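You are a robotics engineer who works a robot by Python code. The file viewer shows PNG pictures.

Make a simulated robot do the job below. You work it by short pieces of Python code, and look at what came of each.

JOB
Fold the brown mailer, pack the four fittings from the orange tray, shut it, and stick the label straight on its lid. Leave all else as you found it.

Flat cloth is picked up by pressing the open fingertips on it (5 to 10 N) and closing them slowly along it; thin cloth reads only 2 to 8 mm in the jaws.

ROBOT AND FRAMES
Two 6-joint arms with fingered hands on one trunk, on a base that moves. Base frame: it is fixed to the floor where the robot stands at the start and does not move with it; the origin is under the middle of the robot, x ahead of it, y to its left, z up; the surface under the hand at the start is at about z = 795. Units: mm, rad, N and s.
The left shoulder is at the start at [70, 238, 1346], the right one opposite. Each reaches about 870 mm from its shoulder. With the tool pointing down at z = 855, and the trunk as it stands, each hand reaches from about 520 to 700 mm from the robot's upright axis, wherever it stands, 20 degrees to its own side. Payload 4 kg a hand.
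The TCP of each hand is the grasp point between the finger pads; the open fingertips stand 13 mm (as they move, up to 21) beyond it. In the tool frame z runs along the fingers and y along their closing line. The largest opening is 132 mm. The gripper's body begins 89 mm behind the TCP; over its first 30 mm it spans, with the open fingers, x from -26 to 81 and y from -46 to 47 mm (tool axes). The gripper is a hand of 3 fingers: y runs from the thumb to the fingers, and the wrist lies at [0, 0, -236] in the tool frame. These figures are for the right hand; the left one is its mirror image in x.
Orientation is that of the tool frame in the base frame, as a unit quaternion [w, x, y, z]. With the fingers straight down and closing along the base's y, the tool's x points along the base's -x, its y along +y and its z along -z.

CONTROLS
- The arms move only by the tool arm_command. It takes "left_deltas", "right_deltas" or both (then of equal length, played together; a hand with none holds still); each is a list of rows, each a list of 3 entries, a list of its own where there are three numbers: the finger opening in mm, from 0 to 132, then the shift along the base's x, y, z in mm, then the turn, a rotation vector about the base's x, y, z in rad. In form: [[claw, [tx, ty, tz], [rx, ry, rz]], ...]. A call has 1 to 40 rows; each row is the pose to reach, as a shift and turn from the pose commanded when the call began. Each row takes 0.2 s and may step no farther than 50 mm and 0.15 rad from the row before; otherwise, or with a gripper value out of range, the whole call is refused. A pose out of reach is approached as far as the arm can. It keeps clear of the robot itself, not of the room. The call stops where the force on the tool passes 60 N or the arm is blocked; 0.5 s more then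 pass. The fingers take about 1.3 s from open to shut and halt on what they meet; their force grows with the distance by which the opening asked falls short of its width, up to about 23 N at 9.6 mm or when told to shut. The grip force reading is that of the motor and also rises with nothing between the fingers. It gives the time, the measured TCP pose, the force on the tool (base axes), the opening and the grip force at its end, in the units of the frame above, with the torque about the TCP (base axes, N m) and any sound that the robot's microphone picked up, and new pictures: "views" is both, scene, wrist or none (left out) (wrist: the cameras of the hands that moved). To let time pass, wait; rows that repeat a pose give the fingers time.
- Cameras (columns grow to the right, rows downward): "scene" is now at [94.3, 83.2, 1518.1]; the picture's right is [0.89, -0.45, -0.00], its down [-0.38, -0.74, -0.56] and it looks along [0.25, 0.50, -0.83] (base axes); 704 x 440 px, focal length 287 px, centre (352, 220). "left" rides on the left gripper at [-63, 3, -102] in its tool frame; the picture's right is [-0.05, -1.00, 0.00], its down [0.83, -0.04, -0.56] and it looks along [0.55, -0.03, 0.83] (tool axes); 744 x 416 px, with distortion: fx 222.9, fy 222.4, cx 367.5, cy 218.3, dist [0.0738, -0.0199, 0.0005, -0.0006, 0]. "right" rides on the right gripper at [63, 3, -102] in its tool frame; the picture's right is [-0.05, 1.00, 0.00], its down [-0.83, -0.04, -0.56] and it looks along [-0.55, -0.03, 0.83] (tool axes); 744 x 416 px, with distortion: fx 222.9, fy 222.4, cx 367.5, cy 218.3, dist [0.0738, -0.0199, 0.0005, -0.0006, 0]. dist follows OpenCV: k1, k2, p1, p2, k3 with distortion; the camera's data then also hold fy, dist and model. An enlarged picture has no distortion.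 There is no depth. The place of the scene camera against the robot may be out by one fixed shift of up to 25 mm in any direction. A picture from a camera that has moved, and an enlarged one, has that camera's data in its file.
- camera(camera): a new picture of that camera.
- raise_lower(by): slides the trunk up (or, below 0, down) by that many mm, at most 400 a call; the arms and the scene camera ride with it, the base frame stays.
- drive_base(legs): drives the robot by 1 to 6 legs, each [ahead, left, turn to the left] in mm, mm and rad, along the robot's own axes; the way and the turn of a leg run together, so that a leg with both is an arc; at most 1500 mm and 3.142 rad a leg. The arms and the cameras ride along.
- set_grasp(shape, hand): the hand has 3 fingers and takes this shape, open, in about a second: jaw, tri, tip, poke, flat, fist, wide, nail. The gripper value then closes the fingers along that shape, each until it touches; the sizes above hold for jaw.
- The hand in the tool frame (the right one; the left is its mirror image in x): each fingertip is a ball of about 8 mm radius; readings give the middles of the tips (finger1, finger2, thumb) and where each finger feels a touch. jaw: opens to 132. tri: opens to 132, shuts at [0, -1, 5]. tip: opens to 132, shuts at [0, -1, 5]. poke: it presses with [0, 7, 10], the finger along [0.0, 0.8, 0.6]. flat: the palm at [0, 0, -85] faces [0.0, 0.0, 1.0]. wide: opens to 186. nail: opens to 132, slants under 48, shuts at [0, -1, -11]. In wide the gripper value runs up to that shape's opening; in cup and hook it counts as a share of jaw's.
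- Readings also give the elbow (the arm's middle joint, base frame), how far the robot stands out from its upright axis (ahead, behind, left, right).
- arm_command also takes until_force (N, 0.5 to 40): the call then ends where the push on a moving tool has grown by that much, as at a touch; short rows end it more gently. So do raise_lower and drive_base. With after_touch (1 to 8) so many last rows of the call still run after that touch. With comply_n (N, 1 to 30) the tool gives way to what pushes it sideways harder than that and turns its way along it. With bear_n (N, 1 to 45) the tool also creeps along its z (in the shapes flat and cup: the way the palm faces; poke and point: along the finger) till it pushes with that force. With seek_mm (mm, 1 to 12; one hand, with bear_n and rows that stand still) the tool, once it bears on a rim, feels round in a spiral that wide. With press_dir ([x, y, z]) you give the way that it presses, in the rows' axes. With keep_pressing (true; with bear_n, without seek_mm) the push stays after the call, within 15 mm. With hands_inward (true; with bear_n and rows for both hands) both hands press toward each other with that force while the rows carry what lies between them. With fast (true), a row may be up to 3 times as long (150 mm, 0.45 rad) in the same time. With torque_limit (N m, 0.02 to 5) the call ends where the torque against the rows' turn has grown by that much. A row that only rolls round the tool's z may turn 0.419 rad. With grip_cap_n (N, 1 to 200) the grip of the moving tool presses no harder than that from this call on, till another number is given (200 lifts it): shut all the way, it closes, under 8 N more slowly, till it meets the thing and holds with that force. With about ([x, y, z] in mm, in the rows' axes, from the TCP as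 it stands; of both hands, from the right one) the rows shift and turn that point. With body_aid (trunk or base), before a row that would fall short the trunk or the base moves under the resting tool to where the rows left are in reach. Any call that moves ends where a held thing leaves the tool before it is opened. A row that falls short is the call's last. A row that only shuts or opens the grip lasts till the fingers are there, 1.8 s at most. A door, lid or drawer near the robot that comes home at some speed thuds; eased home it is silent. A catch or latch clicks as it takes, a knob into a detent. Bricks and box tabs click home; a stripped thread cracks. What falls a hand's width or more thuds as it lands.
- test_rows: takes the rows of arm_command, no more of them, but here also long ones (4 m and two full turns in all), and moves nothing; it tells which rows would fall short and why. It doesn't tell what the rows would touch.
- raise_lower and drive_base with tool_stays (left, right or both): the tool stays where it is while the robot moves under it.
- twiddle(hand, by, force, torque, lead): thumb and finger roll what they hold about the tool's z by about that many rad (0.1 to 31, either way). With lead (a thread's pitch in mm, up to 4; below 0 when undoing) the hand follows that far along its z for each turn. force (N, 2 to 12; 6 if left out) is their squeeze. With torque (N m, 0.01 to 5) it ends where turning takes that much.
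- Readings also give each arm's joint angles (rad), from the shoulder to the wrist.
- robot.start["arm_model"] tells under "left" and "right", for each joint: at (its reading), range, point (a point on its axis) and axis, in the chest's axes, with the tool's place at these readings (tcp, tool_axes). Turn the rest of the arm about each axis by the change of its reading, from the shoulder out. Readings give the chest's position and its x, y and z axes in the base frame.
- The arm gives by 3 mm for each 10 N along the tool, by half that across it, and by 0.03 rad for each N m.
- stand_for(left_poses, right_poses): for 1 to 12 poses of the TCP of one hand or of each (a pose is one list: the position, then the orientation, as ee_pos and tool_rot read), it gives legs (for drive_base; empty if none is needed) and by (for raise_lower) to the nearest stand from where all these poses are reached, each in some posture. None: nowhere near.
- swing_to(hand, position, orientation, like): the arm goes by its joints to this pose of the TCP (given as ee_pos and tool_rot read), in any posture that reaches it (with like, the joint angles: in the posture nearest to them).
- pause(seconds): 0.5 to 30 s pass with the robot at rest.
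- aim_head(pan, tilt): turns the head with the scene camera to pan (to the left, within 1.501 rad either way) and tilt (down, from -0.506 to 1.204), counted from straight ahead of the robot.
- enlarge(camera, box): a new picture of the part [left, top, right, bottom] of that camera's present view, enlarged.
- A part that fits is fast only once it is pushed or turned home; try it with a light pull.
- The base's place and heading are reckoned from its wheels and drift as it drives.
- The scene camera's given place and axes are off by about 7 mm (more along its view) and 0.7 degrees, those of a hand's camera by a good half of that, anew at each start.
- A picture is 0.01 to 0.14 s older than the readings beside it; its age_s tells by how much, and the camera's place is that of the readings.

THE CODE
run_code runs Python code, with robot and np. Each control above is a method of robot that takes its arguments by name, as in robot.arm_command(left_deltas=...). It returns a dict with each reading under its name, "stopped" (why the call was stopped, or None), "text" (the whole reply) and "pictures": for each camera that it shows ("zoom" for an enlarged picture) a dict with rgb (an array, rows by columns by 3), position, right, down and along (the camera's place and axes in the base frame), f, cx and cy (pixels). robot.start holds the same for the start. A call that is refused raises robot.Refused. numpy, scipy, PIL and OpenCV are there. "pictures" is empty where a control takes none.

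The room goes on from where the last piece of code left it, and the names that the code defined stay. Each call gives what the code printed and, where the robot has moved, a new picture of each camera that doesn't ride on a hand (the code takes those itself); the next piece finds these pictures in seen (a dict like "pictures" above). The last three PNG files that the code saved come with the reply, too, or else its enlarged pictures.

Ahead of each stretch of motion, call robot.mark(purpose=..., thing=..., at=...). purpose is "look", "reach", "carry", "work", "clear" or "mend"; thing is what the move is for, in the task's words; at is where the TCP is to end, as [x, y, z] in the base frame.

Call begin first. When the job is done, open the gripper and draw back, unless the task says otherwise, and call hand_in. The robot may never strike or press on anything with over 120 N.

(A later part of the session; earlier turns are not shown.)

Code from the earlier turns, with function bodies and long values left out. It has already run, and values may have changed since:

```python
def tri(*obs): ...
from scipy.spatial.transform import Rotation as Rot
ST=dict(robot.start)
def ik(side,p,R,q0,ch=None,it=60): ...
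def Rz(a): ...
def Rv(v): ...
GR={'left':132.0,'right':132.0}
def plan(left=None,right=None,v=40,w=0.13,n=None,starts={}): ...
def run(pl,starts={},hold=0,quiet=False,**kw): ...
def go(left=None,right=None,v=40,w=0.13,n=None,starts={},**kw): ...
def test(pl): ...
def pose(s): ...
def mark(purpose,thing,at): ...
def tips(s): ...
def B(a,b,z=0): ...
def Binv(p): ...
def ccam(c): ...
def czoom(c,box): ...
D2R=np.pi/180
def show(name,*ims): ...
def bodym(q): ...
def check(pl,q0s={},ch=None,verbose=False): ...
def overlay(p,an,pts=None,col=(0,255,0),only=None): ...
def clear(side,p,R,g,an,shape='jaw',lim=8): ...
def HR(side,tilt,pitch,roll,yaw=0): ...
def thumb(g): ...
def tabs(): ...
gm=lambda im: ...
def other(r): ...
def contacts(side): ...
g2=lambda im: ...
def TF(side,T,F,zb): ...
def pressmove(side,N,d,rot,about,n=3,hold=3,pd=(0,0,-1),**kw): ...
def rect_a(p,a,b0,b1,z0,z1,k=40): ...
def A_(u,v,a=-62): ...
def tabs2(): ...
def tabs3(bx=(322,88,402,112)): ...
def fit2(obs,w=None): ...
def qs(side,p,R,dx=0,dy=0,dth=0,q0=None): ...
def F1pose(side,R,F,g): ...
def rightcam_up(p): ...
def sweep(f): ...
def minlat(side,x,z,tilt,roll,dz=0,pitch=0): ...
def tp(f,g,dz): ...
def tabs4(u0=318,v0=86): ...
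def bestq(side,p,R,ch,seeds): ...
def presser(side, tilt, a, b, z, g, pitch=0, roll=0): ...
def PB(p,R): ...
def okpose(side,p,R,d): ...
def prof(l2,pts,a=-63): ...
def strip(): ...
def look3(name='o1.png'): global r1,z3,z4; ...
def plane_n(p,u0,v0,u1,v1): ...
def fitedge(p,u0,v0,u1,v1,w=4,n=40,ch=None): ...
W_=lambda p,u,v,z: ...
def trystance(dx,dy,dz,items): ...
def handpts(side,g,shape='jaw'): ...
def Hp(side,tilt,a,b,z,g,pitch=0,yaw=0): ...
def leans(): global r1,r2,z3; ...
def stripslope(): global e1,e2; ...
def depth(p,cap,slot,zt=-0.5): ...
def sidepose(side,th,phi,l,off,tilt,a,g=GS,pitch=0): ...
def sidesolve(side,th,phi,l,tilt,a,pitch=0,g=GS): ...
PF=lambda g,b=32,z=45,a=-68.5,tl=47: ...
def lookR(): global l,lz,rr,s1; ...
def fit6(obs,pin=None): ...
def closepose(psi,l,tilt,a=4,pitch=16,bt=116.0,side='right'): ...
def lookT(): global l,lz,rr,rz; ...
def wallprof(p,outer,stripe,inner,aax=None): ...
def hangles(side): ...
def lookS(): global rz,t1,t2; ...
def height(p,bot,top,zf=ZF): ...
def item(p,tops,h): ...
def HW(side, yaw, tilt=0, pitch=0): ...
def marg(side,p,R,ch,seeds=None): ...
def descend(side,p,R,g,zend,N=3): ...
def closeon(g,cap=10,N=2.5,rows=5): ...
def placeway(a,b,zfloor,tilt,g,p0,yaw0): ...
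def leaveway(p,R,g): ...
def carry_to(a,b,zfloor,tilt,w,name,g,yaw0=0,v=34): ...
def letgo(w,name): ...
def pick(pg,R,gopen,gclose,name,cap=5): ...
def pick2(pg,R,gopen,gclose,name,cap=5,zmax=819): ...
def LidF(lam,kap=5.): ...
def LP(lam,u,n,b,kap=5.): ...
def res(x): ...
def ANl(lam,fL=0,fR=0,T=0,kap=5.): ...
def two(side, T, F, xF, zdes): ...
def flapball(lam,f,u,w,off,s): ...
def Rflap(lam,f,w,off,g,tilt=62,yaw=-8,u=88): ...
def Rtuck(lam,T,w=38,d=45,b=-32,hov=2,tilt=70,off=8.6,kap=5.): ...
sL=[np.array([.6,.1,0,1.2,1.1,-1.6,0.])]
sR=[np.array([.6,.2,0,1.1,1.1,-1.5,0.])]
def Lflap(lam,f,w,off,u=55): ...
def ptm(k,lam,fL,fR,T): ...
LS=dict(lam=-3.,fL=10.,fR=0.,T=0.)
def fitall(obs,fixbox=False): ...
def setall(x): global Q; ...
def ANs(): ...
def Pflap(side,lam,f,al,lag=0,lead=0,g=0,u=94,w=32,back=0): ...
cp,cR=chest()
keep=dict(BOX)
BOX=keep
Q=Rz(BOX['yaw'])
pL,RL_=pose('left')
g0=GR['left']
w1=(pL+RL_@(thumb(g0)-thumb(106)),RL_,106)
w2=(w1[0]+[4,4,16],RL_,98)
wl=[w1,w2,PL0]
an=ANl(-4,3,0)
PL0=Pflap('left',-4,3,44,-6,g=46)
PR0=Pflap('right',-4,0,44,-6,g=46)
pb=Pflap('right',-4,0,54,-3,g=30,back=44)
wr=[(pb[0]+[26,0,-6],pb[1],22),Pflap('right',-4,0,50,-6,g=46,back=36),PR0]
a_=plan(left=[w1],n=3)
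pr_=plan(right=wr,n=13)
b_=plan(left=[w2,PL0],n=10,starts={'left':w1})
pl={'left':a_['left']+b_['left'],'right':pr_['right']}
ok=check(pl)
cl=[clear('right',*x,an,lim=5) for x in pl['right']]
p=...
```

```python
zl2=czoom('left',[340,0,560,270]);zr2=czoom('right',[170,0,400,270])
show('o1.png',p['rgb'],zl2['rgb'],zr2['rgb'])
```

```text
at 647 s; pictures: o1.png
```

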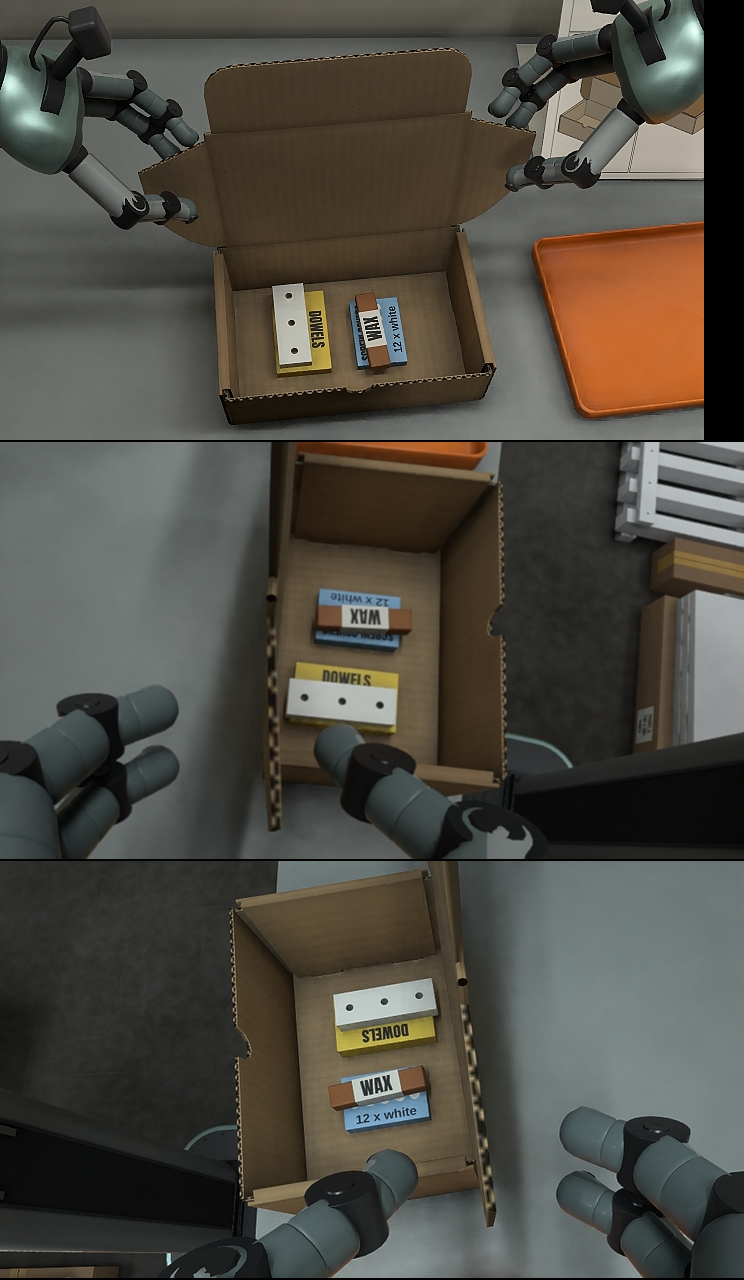

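```python
obs=[(p,229,423,('B',-67.5,107.5,-1.5)),(p,486,402,('B',-67.5,-107.5,-1.5)),(p,139,173,('dL',103.5,54)),(p,536,131,('dR',103.5,54)),(p,206,133,('L',128.5,96)),(p,472,112,('L',128.5,-96)),
(zl2,276,387,('dL',103.5,54)),(zl2,272,155,('L',128.5,96)),(zl2,302,13,('B',67,-109,63)),(zl2,494,34,('B',-67,-109,63)),
(zr2,491,363,('dR',103.5,54)),(zr2,462,121,('L',128.5,-96)),(zr2,236,40,('B',-67,109,63)),(zr2,425,9,('B',67,109,63))]
x=fitall(obs);setall(x);LS['T']=0
print(Binv(tips('left')).round(1),Binv(tips('right')).round(1))
A1=tri((p,139,173),(zl2,276,387));A2=tri((p,536,131),(zr2,491,363));A3=tri((p,206,133),(zl2,272,155));A4=tri((p,472,112),(zr2,462,121))
for A in(A1,A2,A3,A4): print(Binv(A[0]).round(1),A[1])
print(ptm(('dL',103.5,54),*x[3:]),ptm(('dR',103.5,54),*x[3:]))
```

```text
c [407.2 -96.5] yaw 0.114 lam,fL,fR,T [-4.1  7.   1.2 -5.2] [4.  3.4 1.2 2.3 2.3 0.8 1.3 2.6 1.7 2.7 4.5 3.1 3.  1.8]
[[113.2 115.3 153.5]
 [114.1 132.8 137.9]
 [ 50.3 120.1 145.3]] [[ 110.6 -130.5  162.9]
 [ 109.1 -148.6  145.7]
 [  46.7 -132.2  154.6]]
[ 72.6 150.  163.7] [1.2, 1.2]
[  78.  -152.   164.2] [3.1, 3.1]
[ 80.8  96.8 191.4] [1.2, 1.2]
[ 79.4 -95.4 190.8] [0.3, 0.3]
[ 72.67 150.1  163.27] [  78.13 -150.49  162.88]
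at 647 s; pictures: none, as the robot has not moved
```

```python
PL0=Pflap('left',-4,6,44,-6,g=0);PR0=Pflap('right',-4,1,44,-6,g=0)
mark('reach','mailer dust flaps',PL0[0])
r=go(left=[(PL0[0],PL0[1],20),PL0],right=[(PR0[0],PR0[1],20),PR0],n=6,hold=2,grip_cap_n=200);other(r)
print(Binv(tips('left')).round(1),Binv(tips('right')).round(1));contacts('left');contacts('right')
p=czoom('scene',[270,90,450,250]);zl_=ccam('left');zr=ccam('right');an=ANl(-4,6,1)
show('o1.png',overlay(p,an),zl_['rgb'],zr['rgb'])
```

```text
left 6 rows; err 0.0 margins [1.48 0.63 0.68 1.86 0.21 2.35] body 0.394 jump 0.04 q_end [ 0.33  0.26  0.    1.83  1.   -1.76  0.65]
right 6 rows; err 0.0 margins [1.72 0.5  1.04 1.94 0.08 2.68] body 0.324 jump 0.02 q_end [ 0.57  0.1   0.    1.47  0.92 -1.93  0.31]
t 649.7 stopped: None
  left [467.4  42.4 954.6] F [0.7 0.7 0. ] M [-0.03 -0.    0.01] w 6.4 gf 22.5
  right [ 498.4 -219.   953.5] F [ 0.6  0.4 -0.5] M [ 0.07  0.   -0.01] w 5.5 gf 22.9
  > left_mean force: [0.27, -0.34, 0.16]
  > left_touch: [[-11.8, 0.5, 2.8], [11.9, 2.6, 3.0], [-0.6, -0.5, 2.2]]
  > right_mean force: [0.16, 0.29, 0.17]
  > right_touch: [[10.7, 1.8, 3.9], [-11.8, 3.3, 3.2], [-0.2, -0.6, 1.2]]
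[]
[[ 84.9 120.8 162.6]
 [ 81.3 138.4 146.4]
 [ 68.6 128.4 155.6]] [[  85.6 -121.   160. ]
 [  83.9 -138.8  145.3]
 [  69.9 -130.3  154.6]]
[[-11.8, 0.5, 2.8], [11.9, 2.6, 3.0], [-0.6, -0.5, 2.2]]
[ 77.8 121.  162.8] n [-1.    0.02  0.02] 7.0
[ 77.  138.  146.2] n [-1.   -0.08 -0.03] 4.3
[ 75.4 129.2 155.4] n [ 0.99  0.11 -0.02] 6.8
[[10.7, 1.8, 3.9], [-11.8, 3.3, 3.2], [-0.2, -0.6, 1.2]]
[  79.4 -121.8  160.1] n [-0.99 -0.13  0.01] 6.2
[  79.4 -138.7  145. ] n [-1.    0.04 -0.05] 4.5
[  76.2 -131.3  154.5] n [ 0.99 -0.16 -0.02] 6.3
at 650 s; pictures: scene, o1.png
```

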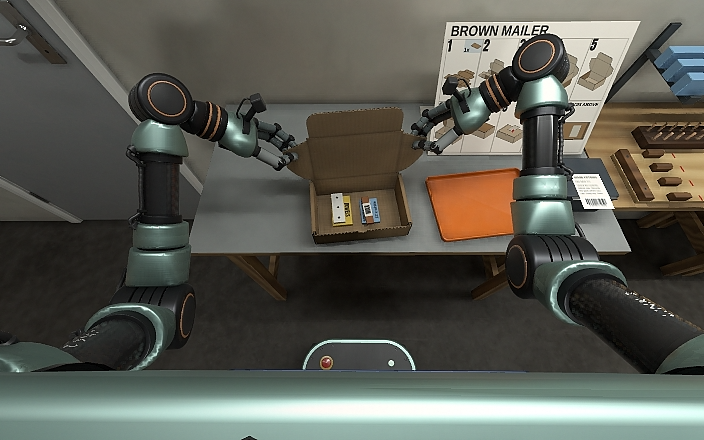

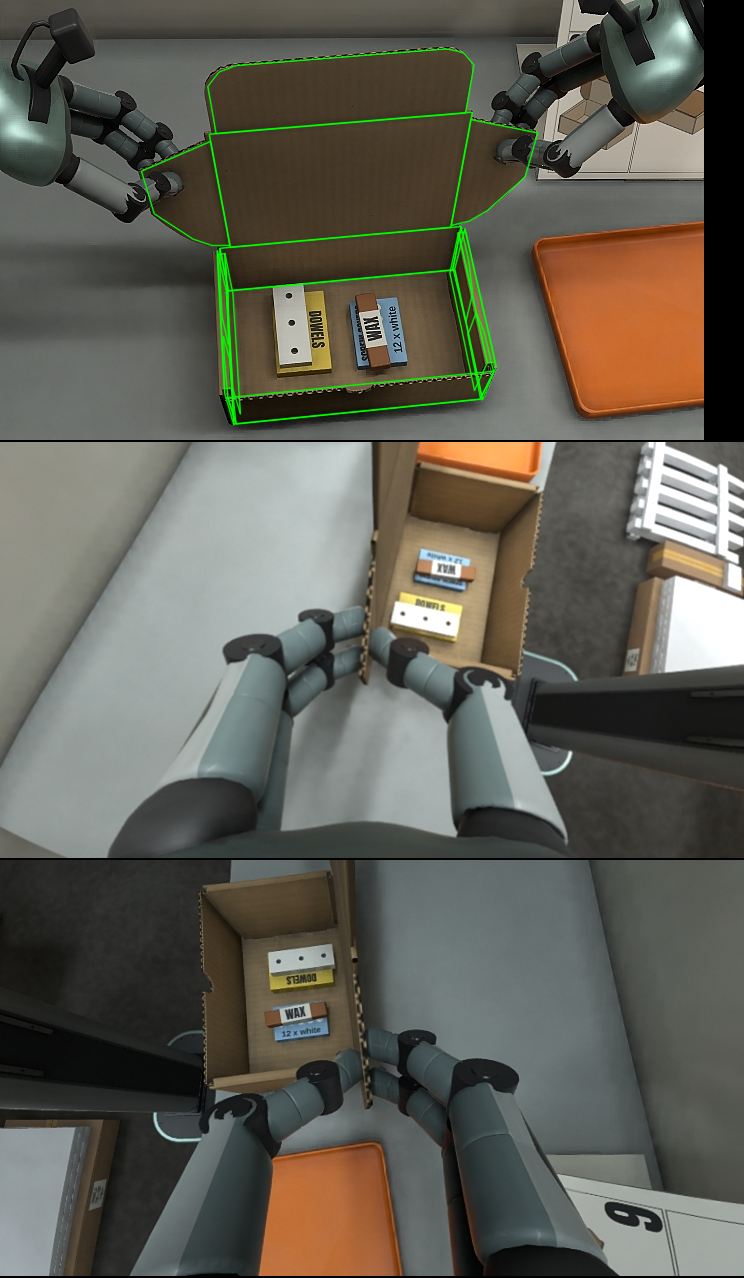

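```python
def flappath(keys,n):
    # keys: list of (cx,cy,yaw,lam,fL,fR,al,lag,lead,g)
    global Q
    K=np.array(keys,float);out={'left':[],'right':[]};keep=dict(BOX)
    for t in np.linspace(0,len(K)-1,n+1)[1:]:
        i=min(int(t),len(K)-2);k=K[i]+(K[i+1]-K[i])*(t-i)
        BOX['c']=np.r_[k[:2],798];BOX['yaw']=k[2];Q=Rz(k[2])
        out['left'].append(Pflap('left',k[3],k[4],k[6],k[7],k[8],k[9]));out['right'].append(Pflap('right',k[3],k[5],k[6],k[7],k[8],k[9]))
    BOX.update(keep);Q=Rz(BOX['yaw']);return out
k0=(*BOX['c'][:2],BOX['yaw'],-4,6,1,44,-6,0,0)
k1=(416,-99,0.055,-3,18,16,44,-6,7,0);k2=(425,-101.5,0.,-2,45,45,43,0,5,0)
k3=(425,-101.5,0.,0,70,70,39,17,0,0);k4=(425,-101.5,0.,0,92,92,36,31,0,0);k5=(425,-101.5,0.,26,92,92,34,31,0,0);k6=(425,-101.5,0.,52,92,92,32,31,0,0)
print(check(flappath([k0,k1,k2,k3,k4,k5,k6],30)))
pl=flappath([k0,k1,k2],12)
mark('work','mailer dust flaps',pl['left'][-1][0])
r=run(pl);other(r)
BOX['c']=np.array([425,-101.5,798.]);BOX['yaw']=0.;Q=Rz(0)
print(Binv(tips('left')).round(1),Binv(tips('right')).round(1));contacts('left');contacts('right')
p=czoom('scene',[270,90,450,250]);zl_=ccam('left');zr=ccam('right');an=ANl(-2,45,45)
show('o1.png',overlay(p,an),overlay(zl_,an,only=['dL','lid','sL']),overlay(zr,an,only=['dR','lid','sR']))
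```

```text
left 30 rows; err 0.0 margins [0.65 0.28 0.26 1.36 0.27 1.43] body 0.042 jump 0.31 q_end [-0.5  -0.08  0.    1.98  1.51 -0.55  0.03]
   right 20 [ 453.56 -199.37  951.52] [ 0.02 -0.17  0.    2.18  0.39 -1.53  1.46] 0.0 -0.011
   right 21 [ 445.24 -199.37  947.23] [-0.07 -0.18  0.    2.22  0.41 -1.42  1.38] 0.0 -0.022
   right 22 [ 437.35 -199.37  942.21] [-0.16 -0.19  0.    2.24  0.44 -1.3   1.29] 0.0 -0.028
   right 23 [ 429.94 -199.37  936.5 ] [-0.24 -0.19  0.    2.25  0.49 -1.17  1.19] 0.0 -0.03
   right 24 [ 423.07 -199.37  930.14] [-0.32 -0.19  0.    2.24  0.57 -1.04  1.08] 0.0 -0.026
   right 25 [ 416.81 -199.37  923.18] [-0.38 -0.18  0.    2.22  0.67 -0.91  0.95] 0.0 -0.017
right 30 rows; err 0.0 margins [0.65 0.21 0.26 1.4  0.12 1.47] body -0.03 jump 0.29 q_end [-0.5  -0.12  0.    1.98  1.46 -0.57  0.03]
False
t 652.6 stopped: None
  left [474.1  22.  955.7] F [-0.1  4.1  1.1] M [ 0.04  0.01 -0.01] w 5.4 gf 23.3
  right [ 475.6 -224.1  956.9] F [-0.6 -4.6  0. ] M [-0.09 -0.    0.03] w 4.5 gf 22.7
  > left_touch: [[-11.0, 1.2, 3.0], [11.7, 3.2, 2.4], [-1.9, -1.5, 3.2]]
  > right_touch: [[11.5, 0.5, 2.6], [-12.2, 3.6, 2.9], [0.9, 0.3, 3.2]]
[]
[[ 61.9 121.  162.8]
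 [ 49.1 133.2 146.1]
 [ 45.5 116.9 156.8]] [[  64.  -120.8  163.5]
 [  51.7 -134.   148. ]
 [  47.6 -117.   157.8]]
[[-11.0, 1.2, 3.0], [11.7, 3.2, 2.4], [-1.9, -1.5, 3.2]]
[ 57.8 117.9 162.7] n [-0.8  -0.6  -0.02] 5.1
[ 45.5 130.4 148.1] n [-0.73 -0.56  0.4 ] 5.0
[ 50.8 120.  156.6] n [ 0.86  0.51 -0.03] 6.2
[[11.5, 0.5, 2.6], [-12.2, 3.6, 2.9], [0.9, 0.3, 3.2]]
[  59.  -116.5  164.6] n [-0.75  0.65  0.16] 6.7
[  47.2 -129.8  148.6] n [-0.73  0.68  0.09] 6.2
[  53.  -121.   157.1] n [ 0.79 -0.6  -0.1 ] 6.7
at 653 s; pictures: scene, o1.png
```

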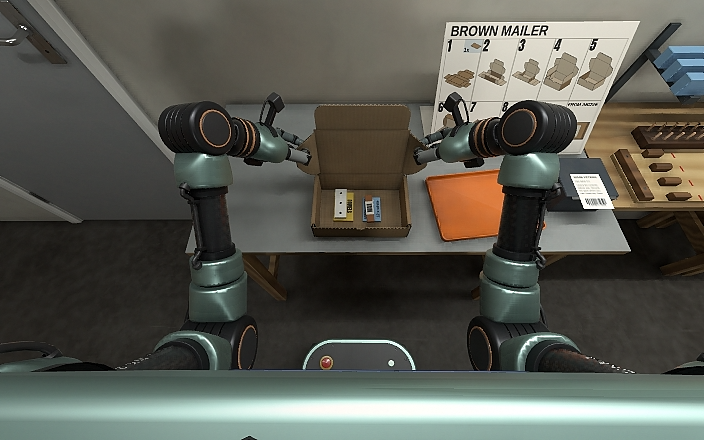

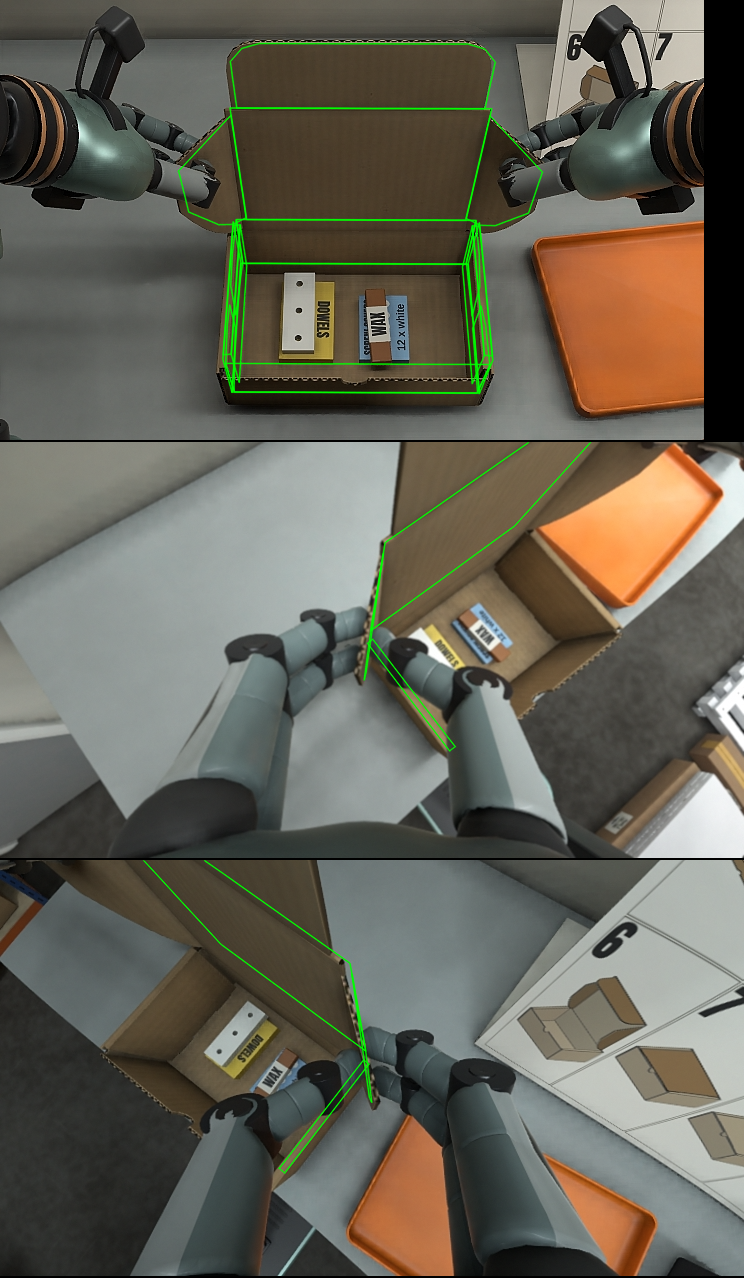

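```python
k3=(425,-104.5,0.,0,70,70,40,17,0,0);k4=(425,-108,0.,2,92,92,37,32,0,0);k5=(425,-108,0.,27,92,92,35,33,0,0);k6=(425,-108,0.,52,92,92,32,33,0,0)
full=flappath([k2,k3,k4,k5,k6],24);print(check(full));test(full)
pl=flappath([k2,k3,k4],10);st={s:flappath([k1,k2],1)[s][0] for s in('left','right')}
mark('work','mailer dust flaps',pl['left'][-1][0])
r=run(pl,starts=st);other(r)
BOX['c']=np.array([425,-108,798.])
print(Binv(tips('left')).round(1),Binv(tips('right')).round(1));contacts('left');contacts('right')
p=czoom('scene',[270,90,450,250]);zl_=ccam('left');zr=ccam('right');an=ANl(2,92,92)
show('o1.png',overlay(p,an),zl_['rgb'],zr['rgb']);show('o2.png',p['rgb'])
```

```text
left 24 rows; err 0.0 margins [0.67 0.28 0.28 1.36 0.31 1.48] body 0.036 jump 0.23 q_end [-0.48 -0.08  0.    1.97  1.5  -0.58  0.03]
right 24 rows; err 0.0 margins [0.67 0.3  0.28 1.35 0.3  1.48] body 0.057 jump 0.23 q_end [-0.48 -0.06  0.    1.97  1.51 -0.58  0.05]
True
every row is in reach
left fingertips at the last pose, as now bent (base frame): [[408.0, 489.0, 903.0], [406.0, 489.0, 879.0], [400.0, 477.0, 892.0]]
right fingertips at the last pose, as now bent (base frame): [[448.0, 293.0, 902.0], [447.0, 291.0, 878.0], [437.0, 301.0, 891.0]]
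t 655.1 stopped: None
  left [458.4  -5.8 955.8] F [1.6 6.9 4.7] M [ 0.31 -0.07  0.17] w 5.5 gf 23.0
  right [ 457.7 -209.1  955.5] F [-1.  -5.4  2. ] M [-0.38 -0.04 -0.08] w 5.6 gf 23.2
  > left_touch: [[-8.2, 3.9, 10.9], [14.7, 5.7, 11.7], [-0.1, -5.2, -0.3]]
  > right_touch: [[7.6, 3.9, 10.2], [-15.0, 6.2, 10.7], [1.1, -3.8, 0.5]]
[]
[[ 46.2 106.9 160.9]
 [ 28.1 106.7 145.9]
 [ 32.4  92.  159.2]] [[  45.5 -106.9  160.6]
 [  28.  -107.2  144.2]
 [  31.9  -92.   159.3]]
[[-8.2, 3.9, 10.9], [14.7, 5.7, 11.7], [-0.1, -5.2, -0.3]]
[ 47.  100.4 154.2] n [ 0.08 -0.69 -0.72] 9.3
[ 30.2 101.  138.5] n [ 0.22 -0.59 -0.78] 9.6
[ 31.7  97.9 160.1] n [-0.12  0.98  0.15] 6.0
[[7.6, 3.9, 10.2], [-15.0, 6.2, 10.7], [1.1, -3.8, 0.5]]
[ 45.4 -99.5 154. ] n [-0.01  0.75 -0.66] 9.9
[  28.9 -100.7  138.4] n [ 0.11  0.74 -0.66] 8.7
[ 32.6 -97.6 159.4] n [ 0.13 -0.99  0.03] 5.6
at 655 s; pictures: scene, o1.png, o2.png
```

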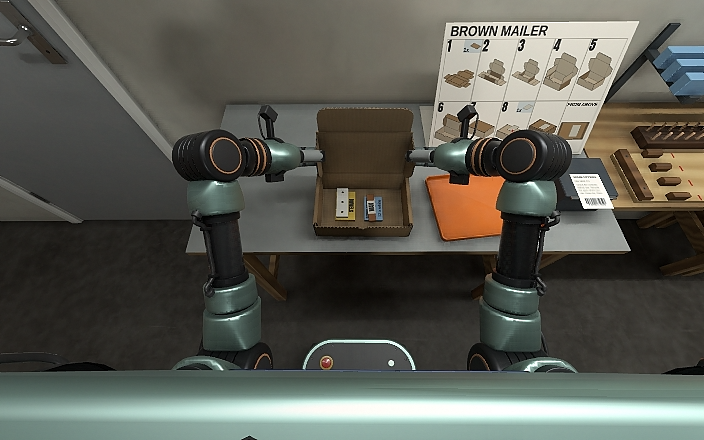

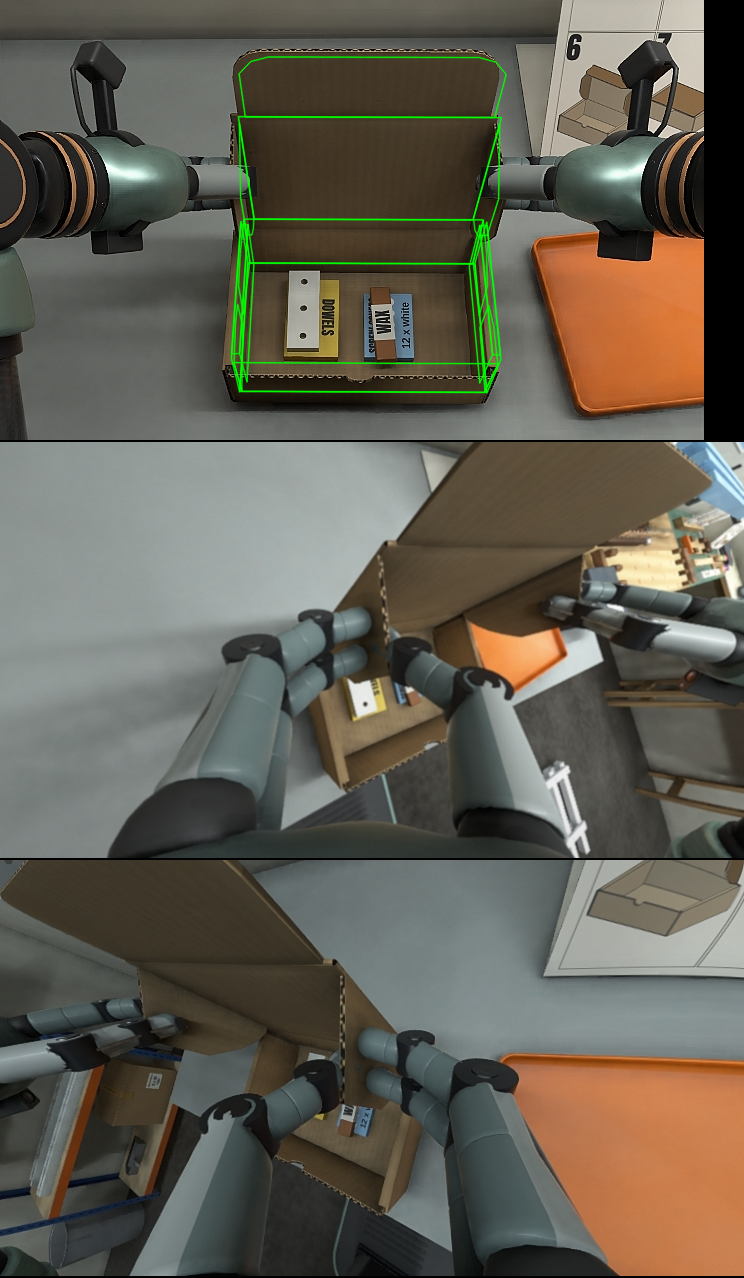

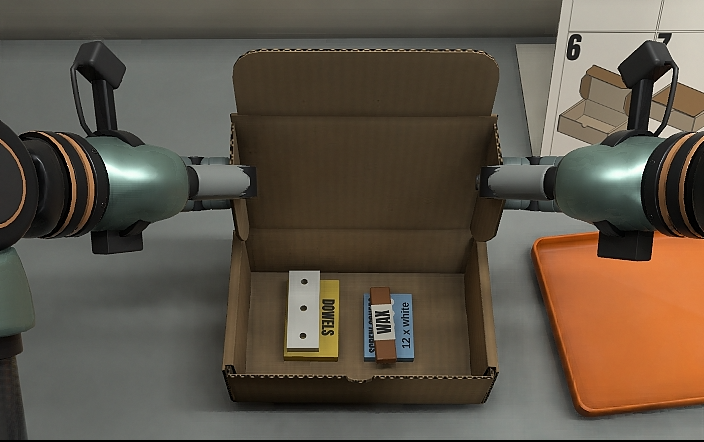

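```python
za=czoom('scene',[305,125,345,215]);zb=czoom('scene',[385,125,425,215])
zl2=czoom('left',[290,70,600,360]);zr2=czoom('right',[130,70,440,360])
show('o1.png',np.hstack([g2(za['rgb'])[:,150:560],g2(zb['rgb'])[:,150:560]]),zl2['rgb'],zr2['rgb'])
```

```text
at 655 s; pictures: o1.png
```

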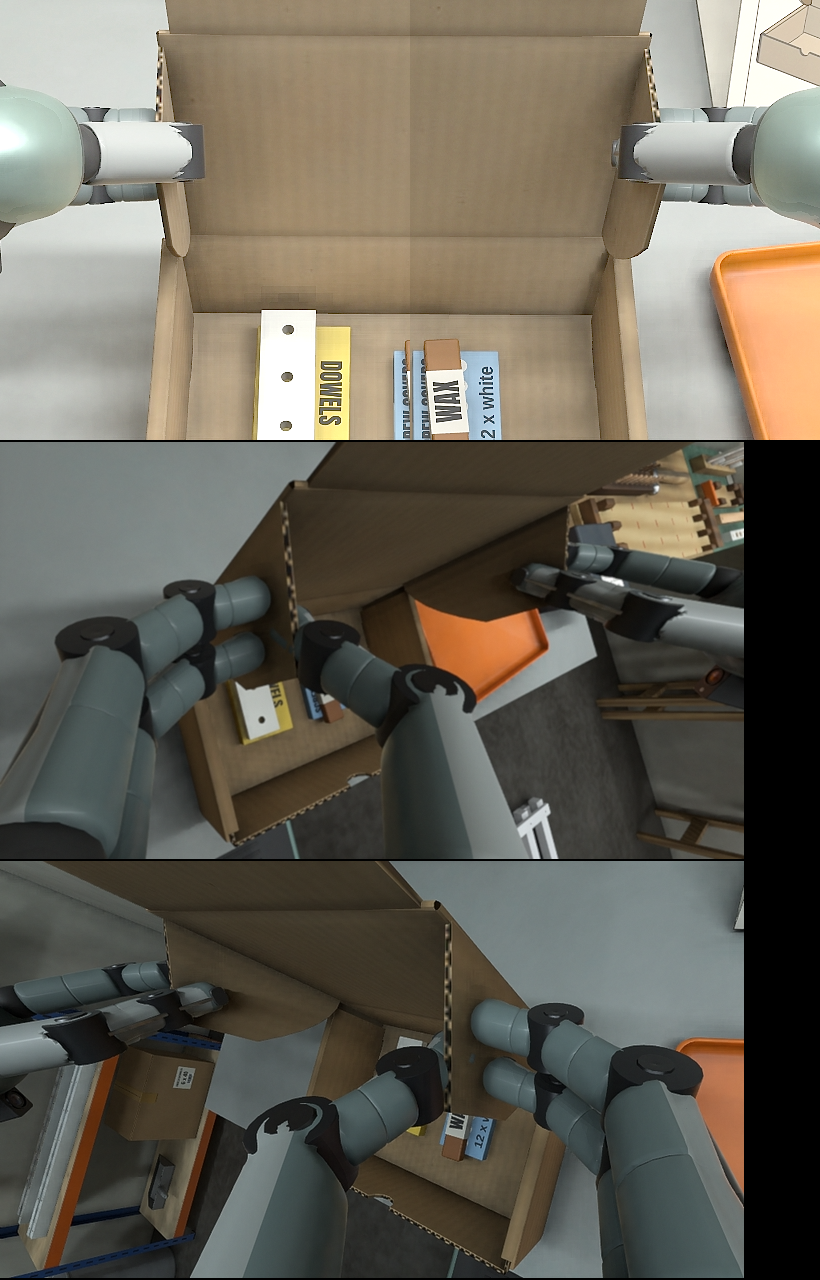

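```python
LS.update(lam=-3.,fL=85.,fR=85.,T=0.)
obs=[(p,229,403,('B',-67.5,107.5,-1.5)),(p,488,404,('B',-67.5,-107.5,-1.5)),(p,231,114,('L',128.5,97.5)),(p,498,116,('L',128.5,-97.5)),
(za,317,244,('dL',56.5,54)),(zb,388,248,('dR',56.5,54)),(zl2,296,202,('dL',103.5,54)),(zl2,291,42,('L',128.5,96.5)),(zl2,493,179,('dR',56.5,54)),
(zr2,448,250,('dR',103.5,54)),(zr2,437,44,('L',128.5,-96.5)),(zr2,267,179,('dL',56.5,54)),(zl2,228,398,('B',-67,109,63)),(zr2,512,409,('B',-67,-109,63))]
x=fitall(obs)
```

```text
c [ 414.1 -104. ] yaw -0.017 lam,fL,fR,T [-5.1 90.3 82.7  0. ] [2.9 5.9 2.6 0.7 2.  0.5 9.2 1.4 4.  4.8 5.4 2.7 2.6 1.9]
at 655 s; pictures: none, as the robot has not moved
```

```python
offs={'left':np.array([0,-1.5,0]),'right':np.array([0,5.5,0])}
def shifted(pl,fs=None):
    return {s:[(x[0]+offs[s]*(1 if fs is None else fs[i]),x[1],x[2]) for i,x in enumerate(ps)] for s,ps in pl.items()}
st={s:flappath([k3,k4],1)[s][0] for s in('left','right')}
k4b=(425,-108,0.,6,92,92,37,32,0,0)
a_=flappath([k4,k4b],2);b_=flappath([k4b,k5],6)
pl=shifted({s:a_[s]+b_[s] for s in a_},[.6,1,1,1,1,1,1,1])
mark('work','mailer lid',pl['left'][-1][0])
r=run(pl,starts=st,until_force=14);other(r)
print(Binv(tips('left')).round(1),Binv(tips('right')).round(1));contacts('left');contacts('right')
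p=czoom('scene',[290,110,440,250]);zl2=czoom('left',[290,70,600,360]);zr2=czoom('right',[130,70,440,360])
show('o1.png',g2(p['rgb']),g2(zl2['rgb']),g2(zr2['rgb']))
```

```text
t 657.4 stopped: None
  left [421.2  -7.7 935.7] F [-1.4 12.7  6.7] M [ 0.14 -0.2   0.49] w 6.3 gf 22.7
  right [ 419.7 -203.8  934.1] F [ -1.3 -11.9   4.7] M [-0.21 -0.2  -0.47] w 6.7 gf 22.7
  > left_touch: [[-11.3, 4.7, 10.4], [11.9, 5.7, 10.9], [0.7, -6.3, -2.2]]
  > right_touch: [[9.5, 6.3, 10.6], [-13.9, 6.7, 11.1], [0.1, -5.1, -0.5]]
[]
[[  7.4 105.9 144.9]
 [ -3.8 105.7 124.1]
 [ -6.3  89.7 139.1]] [[   6.1 -101.1  142.8]
 [  -4.  -101.4  121.3]
 [  -6.7  -86.7  137.5]]
[[-11.3, 4.7, 10.4], [11.9, 5.7, 10.9], [0.7, -6.3, -2.2]]
[ 11.4  99.5 142.6] n [ 0.51 -0.81 -0.29] 7.9
[  1.6  99.4 121.5] n [ 0.62 -0.72 -0.3 ] 8.6
[ -8.6  96.  139.5] n [-0.34  0.94  0.06] 6.7
[[9.5, 6.3, 10.6], [-13.9, 6.7, 11.1], [0.1, -5.1, -0.5]]
[ 10.  -96.1 139. ] n [ 0.53  0.68 -0.52] 7.4
[ -0.  -95.4 117.8] n [ 0.5   0.75 -0.44] 8.0
[ -7.9 -91.7 137.7] n [-0.23 -0.97  0.04] 5.1
at 657 s; pictures: scene, o1.png
```

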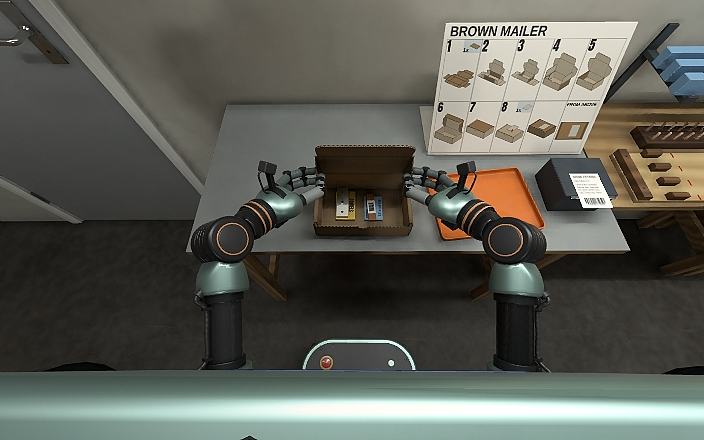

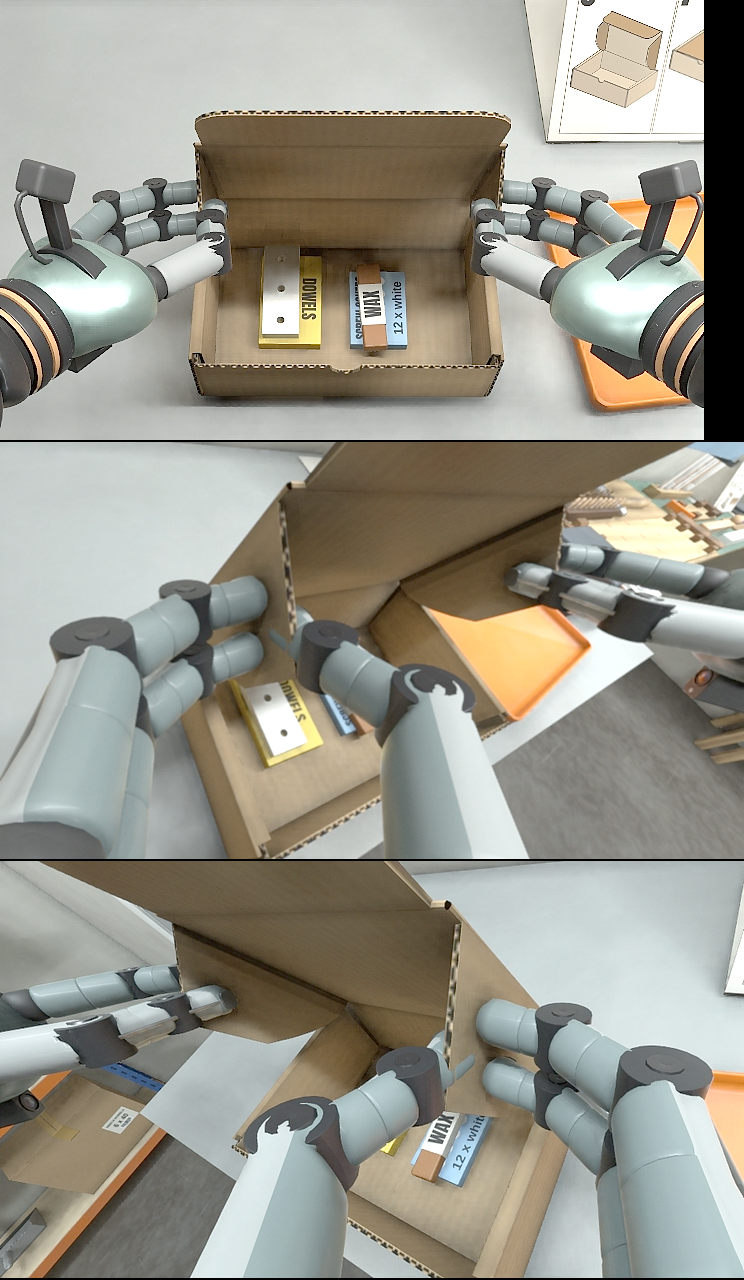

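```python
BOX['c']=np.array([414.,-105.3,798.]);BOX['yaw']=-0.005;Q=Rz(BOX['yaw'])
Hh=B(*LidF(0)[0]);st={s:(*pose(s),0) for s in('left','right')};pl={}
for s in st:
    pl[s]=[(Hh+Rv(Q@[0,-t*29*D2R,0])@(st[s][0]-Hh),Rv(Q@[0,-t*26*D2R,0])@st[s][1],0.) for t in np.linspace(0,1,8)[1:]]
if check(pl):
    mark('work','mailer lid',pl['left'][-1][0])
    r=run(pl,until_force=14);other(r)
    print(Binv(tips('left')).round(1),Binv(tips('right')).round(1));contacts('left');contacts('right')
    p=czoom('scene',[290,110,440,250]);zl2=czoom('left',[290,70,600,360]);zr2=czoom('right',[130,70,440,360])
    show('o1.png',overlay(p,ANl(52,90,90),only=['lid','T','F']),g2(zl2['rgb']),g2(zr2['rgb']))
```

```text
left 7 rows; err 0.0 margins [0.65 0.28 0.29 1.15 1.14 2.04] body 0.035 jump 0.24 q_end [-0.5  -0.08  0.    1.94  1.71 -0.57 -0.21]
right 7 rows; err 0.0 margins [0.65 0.27 0.3  1.16 1.14 2.07] body 0.029 jump 0.23 q_end [-0.5  -0.08  0.    1.93  1.71 -0.58 -0.22]
t 660.0 stopped: None
  left [391.3  -8.7 892.5] F [ 0.3 11.6  4. ] M [-0.   -0.25  0.56] w 5.9 gf 23.2
  right [ 391.5 -203.4  892.6] F [ -0.  -11.6   3.8] M [ 0.03 -0.3  -0.53] w 6.4 gf 22.9
  > left_touch: [[-11.5, 6.1, 11.4], [11.7, 5.6, 11.8], [0.0, -6.9, -3.7]]
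  > right_touch: [[9.1, 6.2, 11.3], [-12.8, 6.2, 10.4], [-0.5, -4.8, -2.0]]
[]
[[-16.2 102.2 105.9]
 [-15.3 102.9  82.4]
 [-25.4  86.6  95.1]] [[ -14.4 -105.   105.5]
 [ -14.5 -103.9   81.8]
 [ -23.9  -89.1   95.2]]
[[-11.5, 6.1, 11.4], [11.7, 5.6, 11.8], [0.0, -6.9, -3.7]]
[-10.   96.5 105.7] n [ 0.74 -0.67 -0.02] 8.4
[-10.5  95.1  82.5] n [ 0.53 -0.85  0.01] 9.2
[-29.8  92.4  94.8] n [-0.61  0.79 -0.04] 7.3
[[9.1, 6.2, 11.3], [-12.8, 6.2, 10.4], [-0.5, -4.8, -2.0]]
[ -8.9 -98.  103.4] n [ 0.6   0.76 -0.23] 9.1
[-10.2 -97.8  81.5] n [ 0.58  0.82 -0.04] 7.4
[-26.2 -95.1  94.3] n [-0.35 -0.93 -0.14] 6.5
at 660 s; pictures: scene, o1.png
```

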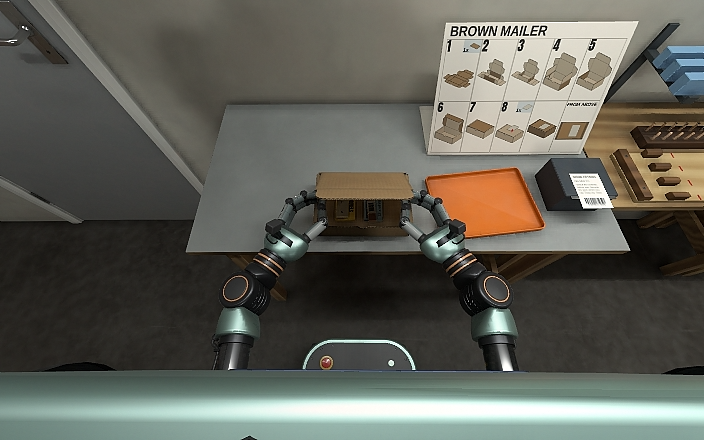

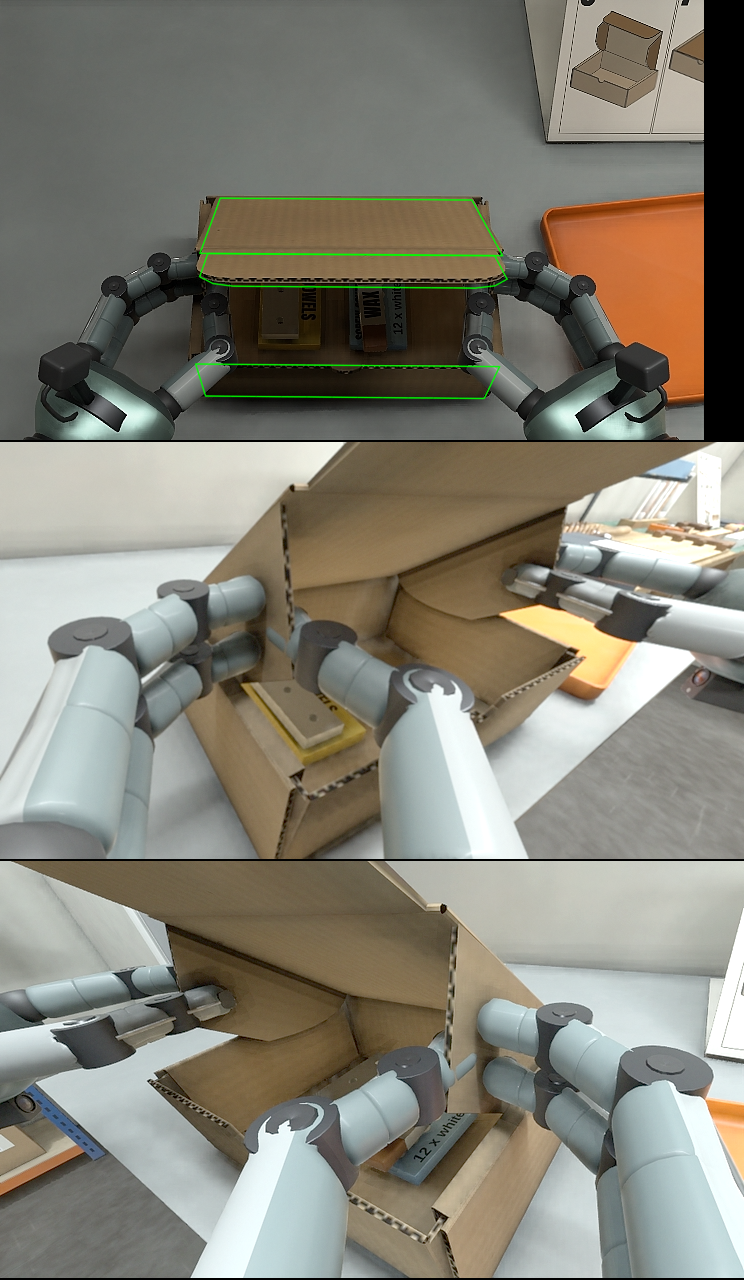

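```python
def Rtuck(lam,T,w=38,d=45,b=-15,hov=2,tilt=62,off=9.,yaw=0,db=0):
    t=T*D2R;th=LP(lam,128.5+w*np.cos(t)+off*np.sin(t),w*np.sin(t)-off*np.cos(t),b);F=LP(lam,128.5-d,-(9.2+hov),b+db)
    v=F-th;rho=np.arctan2(v[2],v[0]);up=np.array([-np.sin(rho),0,np.cos(rho)])
    return two('right',th,F,-12,np.array([0,np.sin(tilt*D2R),0])-up*np.cos(tilt*D2R))
def LG(b,g,z=36,tilt=70,yaw=0,a=0): return (B(a,b,z),HR('left',tilt,0,0,yaw),g)
for tilt in(62,70):
  for b,db in((-15,-12),(-25,-16),(-25,-4)):
    P=[Rtuck(l_,T,w,d,b,hov,tilt,off,db=db) for l_,T,w,d,hov,off in[(38,0,62,20,6,7),(50,0,62,20,6,7),(52,40,60,28,4,8.3),(55,70,47,34,3,9),(58,100,31,38,2,9),(70,100,31,38,0,9)]]
    print(tilt,b,db,[round(float(marg('right',x[0],x[1],(cp,cR),sR)[0]),2) for x in P],[round(x[2]) for x in P])
    print('   ',[clear('right',*x,ANl(l_,90,90,T),lim=4) for x,(l_,T) in zip(P,[(38,0),(50,0),(52,40),(55,70),(58,100),(70,100)])])
for b,g in((135,175),(97,165),(97,141)):
    x=LG(b,g);print(marg('left',x[0],x[1],(cp,cR),sL),clear('left',*x,ANl(50,90,90),lim=14))
```

```text
62 -15 -12 [0.02, 0.07, 0.11, 0.1, 0.09, 0.09] [65, 65, 74, 62, 43, 42]
    [{'T': (-2.1, 'thtip')}, {'T': (-2.2, 'thtip')}, {'lid': (3.2, 'f2tip'), 'T': (-2.0, 'thtip')}, {'lid': (2.1, 'f2tip'), 'T': (-1.6, 'thtip')}, {'lid': (1.1, 'f2tip'), 'T': (-1.4, 'thtip')}, {'F': (3.0, 'thtip'), 'lid': (-1.0, 'f2tip'), 'T': (-1.2, 'thtip')}]
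62 -25 -16 [0.02, 0.08, 0.15, 0.14, 0.12, 0.12] [66, 66, 75, 63, 44, 42]
    [{'T': (-2.1, 'thtip')}, {'T': (-2.2, 'thtip')}, {'lid': (3.2, 'f2tip'), 'T': (-2.0, 'thtip')}, {'lid': (2.1, 'f2tip'), 'T': (-1.6, 'thtip')}, {'lid': (1.1, 'f2tip'), 'T': (-1.4, 'thtip')}, {'F': (2.9, 'thtip'), 'lid': (-1.0, 'f2tip'), 'T': (-1.2, 'thtip')}]
62 -25 -4 [0.01, 0.05, 0.14, 0.14, 0.14, 0.14] [65, 65, 74, 61, 42, 40]
    [{'T': (-2.1, 'thtip')}, {'T': (-2.2, 'thtip')}, {'lid': (3.2, 'f2tip'), 'T': (-2.0, 'thtip')}, {'lid': (2.2, 'f2tip'), 'T': (-1.6, 'thtip')}, {'lid': (1.1, 'f2tip'), 'T': (-1.4, 'thtip')}, {'F': (3.2, 'thtip'), 'lid': (-1.0, 'f2tip'), 'T': (-1.2, 'thtip')}]
70 -15 -12 [0.16, 0.17, 0.17, 0.17, 0.16, 0.16] [65, 65, 74, 62, 43, 42]
    [{'T': (-2.1, 'thtip')}, {'T': (-2.2, 'thtip')}, {'lid': (3.2, 'f2tip'), 'T': (-1.9, 'thtip')}, {'lid': (2.1, 'f2tip'), 'T': (-1.6, 'thtip')}, {'lid': (1.0, 'f2tip'), 'T': (-1.4, 'thtip')}, {'F': (1.5, 'thtip'), 'lid': (-1.1, 'f2tip'), 'T': (-1.2, 'thtip')}]
70 -25 -16 [0.17, 0.2, 0.21, 0.21, 0.19, 0.19] [66, 66, 75, 63, 44, 42]
    [{'T': (-2.1, 'thtip')}, {'T': (-2.2, 'thtip')}, {'lid': (3.2, 'f2tip'), 'T': (-1.9, 'thtip')}, {'lid': (2.1, 'f2tip'), 'T': (-1.6, 'thtip')}, {'lid': (1.0, 'f2tip'), 'T': (-1.4, 'thtip')}, {'F': (1.5, 'thtip'), 'lid': (-1.1, 'f2tip'), 'T': (-1.2, 'thtip')}]
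70 -25 -4 [0.14, 0.19, 0.2, 0.2, 0.2, 0.2] [65, 65, 74, 61, 42, 40]
    [{'T': (-2.1, 'thtip')}, {'T': (-2.2, 'thtip')}, {'lid': (3.2, 'f2tip'), 'T': (-1.9, 'thtip')}, {'lid': (2.1, 'f2tip'), 'T': (-1.6, 'thtip')}, {'lid': (1.1, 'f2tip'), 'T': (-1.4, 'thtip')}, {'F': (1.6, 'thmid'), 'lid': (-1.0, 'f2tip'), 'T': (-1.2, 'thtip')}]
(np.float64(0.3825069546724036), array([ 0.22,  0.28,  0.  ,  1.26,  1.49, -1.62, -0.1 ])) {}
(np.float64(0.3550981435550295), array([ 0.21,  0.2 ,  0.  ,  1.3 ,  1.41, -1.6 , -0.07])) {'F': (9.9, 'thtip'), 'K': (6.2, 'f2tip'), 'lid': (10.9, 'f2tip'), 'eFL': (9.9, 'thtip'), 'eKL': (6.2, 'f2tip'), 'dL': (13.1, 'f2tip'), 'oL': (9.5, 'f2mid'), 'sL': (13.4, 'f2mid')}
(np.float64(0.3550981435550295), array([ 0.21,  0.2 ,  0.  ,  1.3 ,  1.41, -1.6 , -0.07])) {'F': (-0.1, 'thtip'), 'K': (-2.9, 'f2tip'), 'lid': (3.5, 'f2tip'), 'eFL': (-0.1, 'thtip'), 'eKL': (-2.9, 'f2tip'), 'dL': (5.7, 'f2tip'), 'oL': (1.1, 'f2mid'), 'sL': (6.4, 'f2mid'), 'iL': (6.2, 'f2tip')}
at 660 s; pictures: none, as the robot has not moved
```

```python
def slerp(R0,R1,t): return Rv(Rot.from_matrix(R1@R0.T).as_rotvec()*t)@R0
pL,RL_=pose('left');pR,RR_=pose('right')
x=Rtuck(45,0,62,20,-22,6,70,7,db=-8);eno=-(Q@LidF(45)[2]);preR=(x[0]+Q@[0,-115,0]+eno*22,x[1],x[2])
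preL=LG(135,172)
wl=[(pL-RL_[:,2]*5+[0,1,0],RL_,24),(pL-RL_[:,2]*48+[0,6,3],RL_,26),(B(-45,165,75),slerp(RL_,preL[1],.55),100),preL]
wr=[(pR-RR_[:,2]*5+[0,-1,0],RR_,24),(pR-RR_[:,2]*48+[0,-6,3],RR_,26),(B(-52,-160,150),slerp(RR_,preR[1],.55),45),preR]
a_=plan(left=wl[:2],right=wr[:2],n=5)
b_=plan(left=wl[2:],right=wr[2:],starts={'left':wl[1],'right':wr[1]})
pl={s:[(*x[:2],24) for x in[(pose(s)[0],pose(s)[1])]]+a_[s]+b_[s] for s in a_}
for s in pl: pl[s][1]=(*pl[s][1][:2],24.);pl[s][2]=(*pl[s][2][:2],24.)
ok=check(pl)
for s in pl:
    print([(clear(s,*x,ANl(50,90,90),lim=4),clear(s,*x,ANl(35,90,90),lim=4)) for x in pl[s][1:]])
test(pl)
```

```text
left 16 rows; err 0.0 margins [0.52 0.31 0.5  0.94 0.38 2.67] body 0.068 jump 0.15 q_end [ 0.22  0.27  0.    1.25  1.48 -1.62 -0.1 ]
right 16 rows; err 0.0 margins [0.52 0.32 0.41 0.95 0.19 2.13] body 0.077 jump 0.28 q_end [ 0.34  0.37  0.    1.58  1.66 -1.81  0.87]
[({}, {}), ({}, {}), ({'dL': (1.3, 'thtip')}, {}), ({}, {}), ({}, {}), ({}, {}), ({}, {}), ({}, {}), ({}, {}), ({}, {}), ({}, {}), ({}, {}), ({}, {}), ({}, {}), ({}, {})]
[({}, {}), ({}, {}), ({'dR': (-0.8, 'thtip')}, {}), ({}, {}), ({}, {}), ({}, {}), ({}, {}), ({}, {}), ({}, {}), ({}, {}), ({}, {}), ({}, {}), ({}, {}), ({}, {}), ({}, {})]
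every row is in reach
left fingertips at the last pose, as now bent (base frame): [[417.0, 520.0, 839.0], [417.0, 528.0, 816.0], [400.0, 521.0, 828.0]]
right fingertips at the last pose, as now bent (base frame): [[469.0, 267.0, 992.0], [459.0, 257.0, 973.0], [449.0, 259.0, 992.0]]
at 660 s; pictures: scene
```

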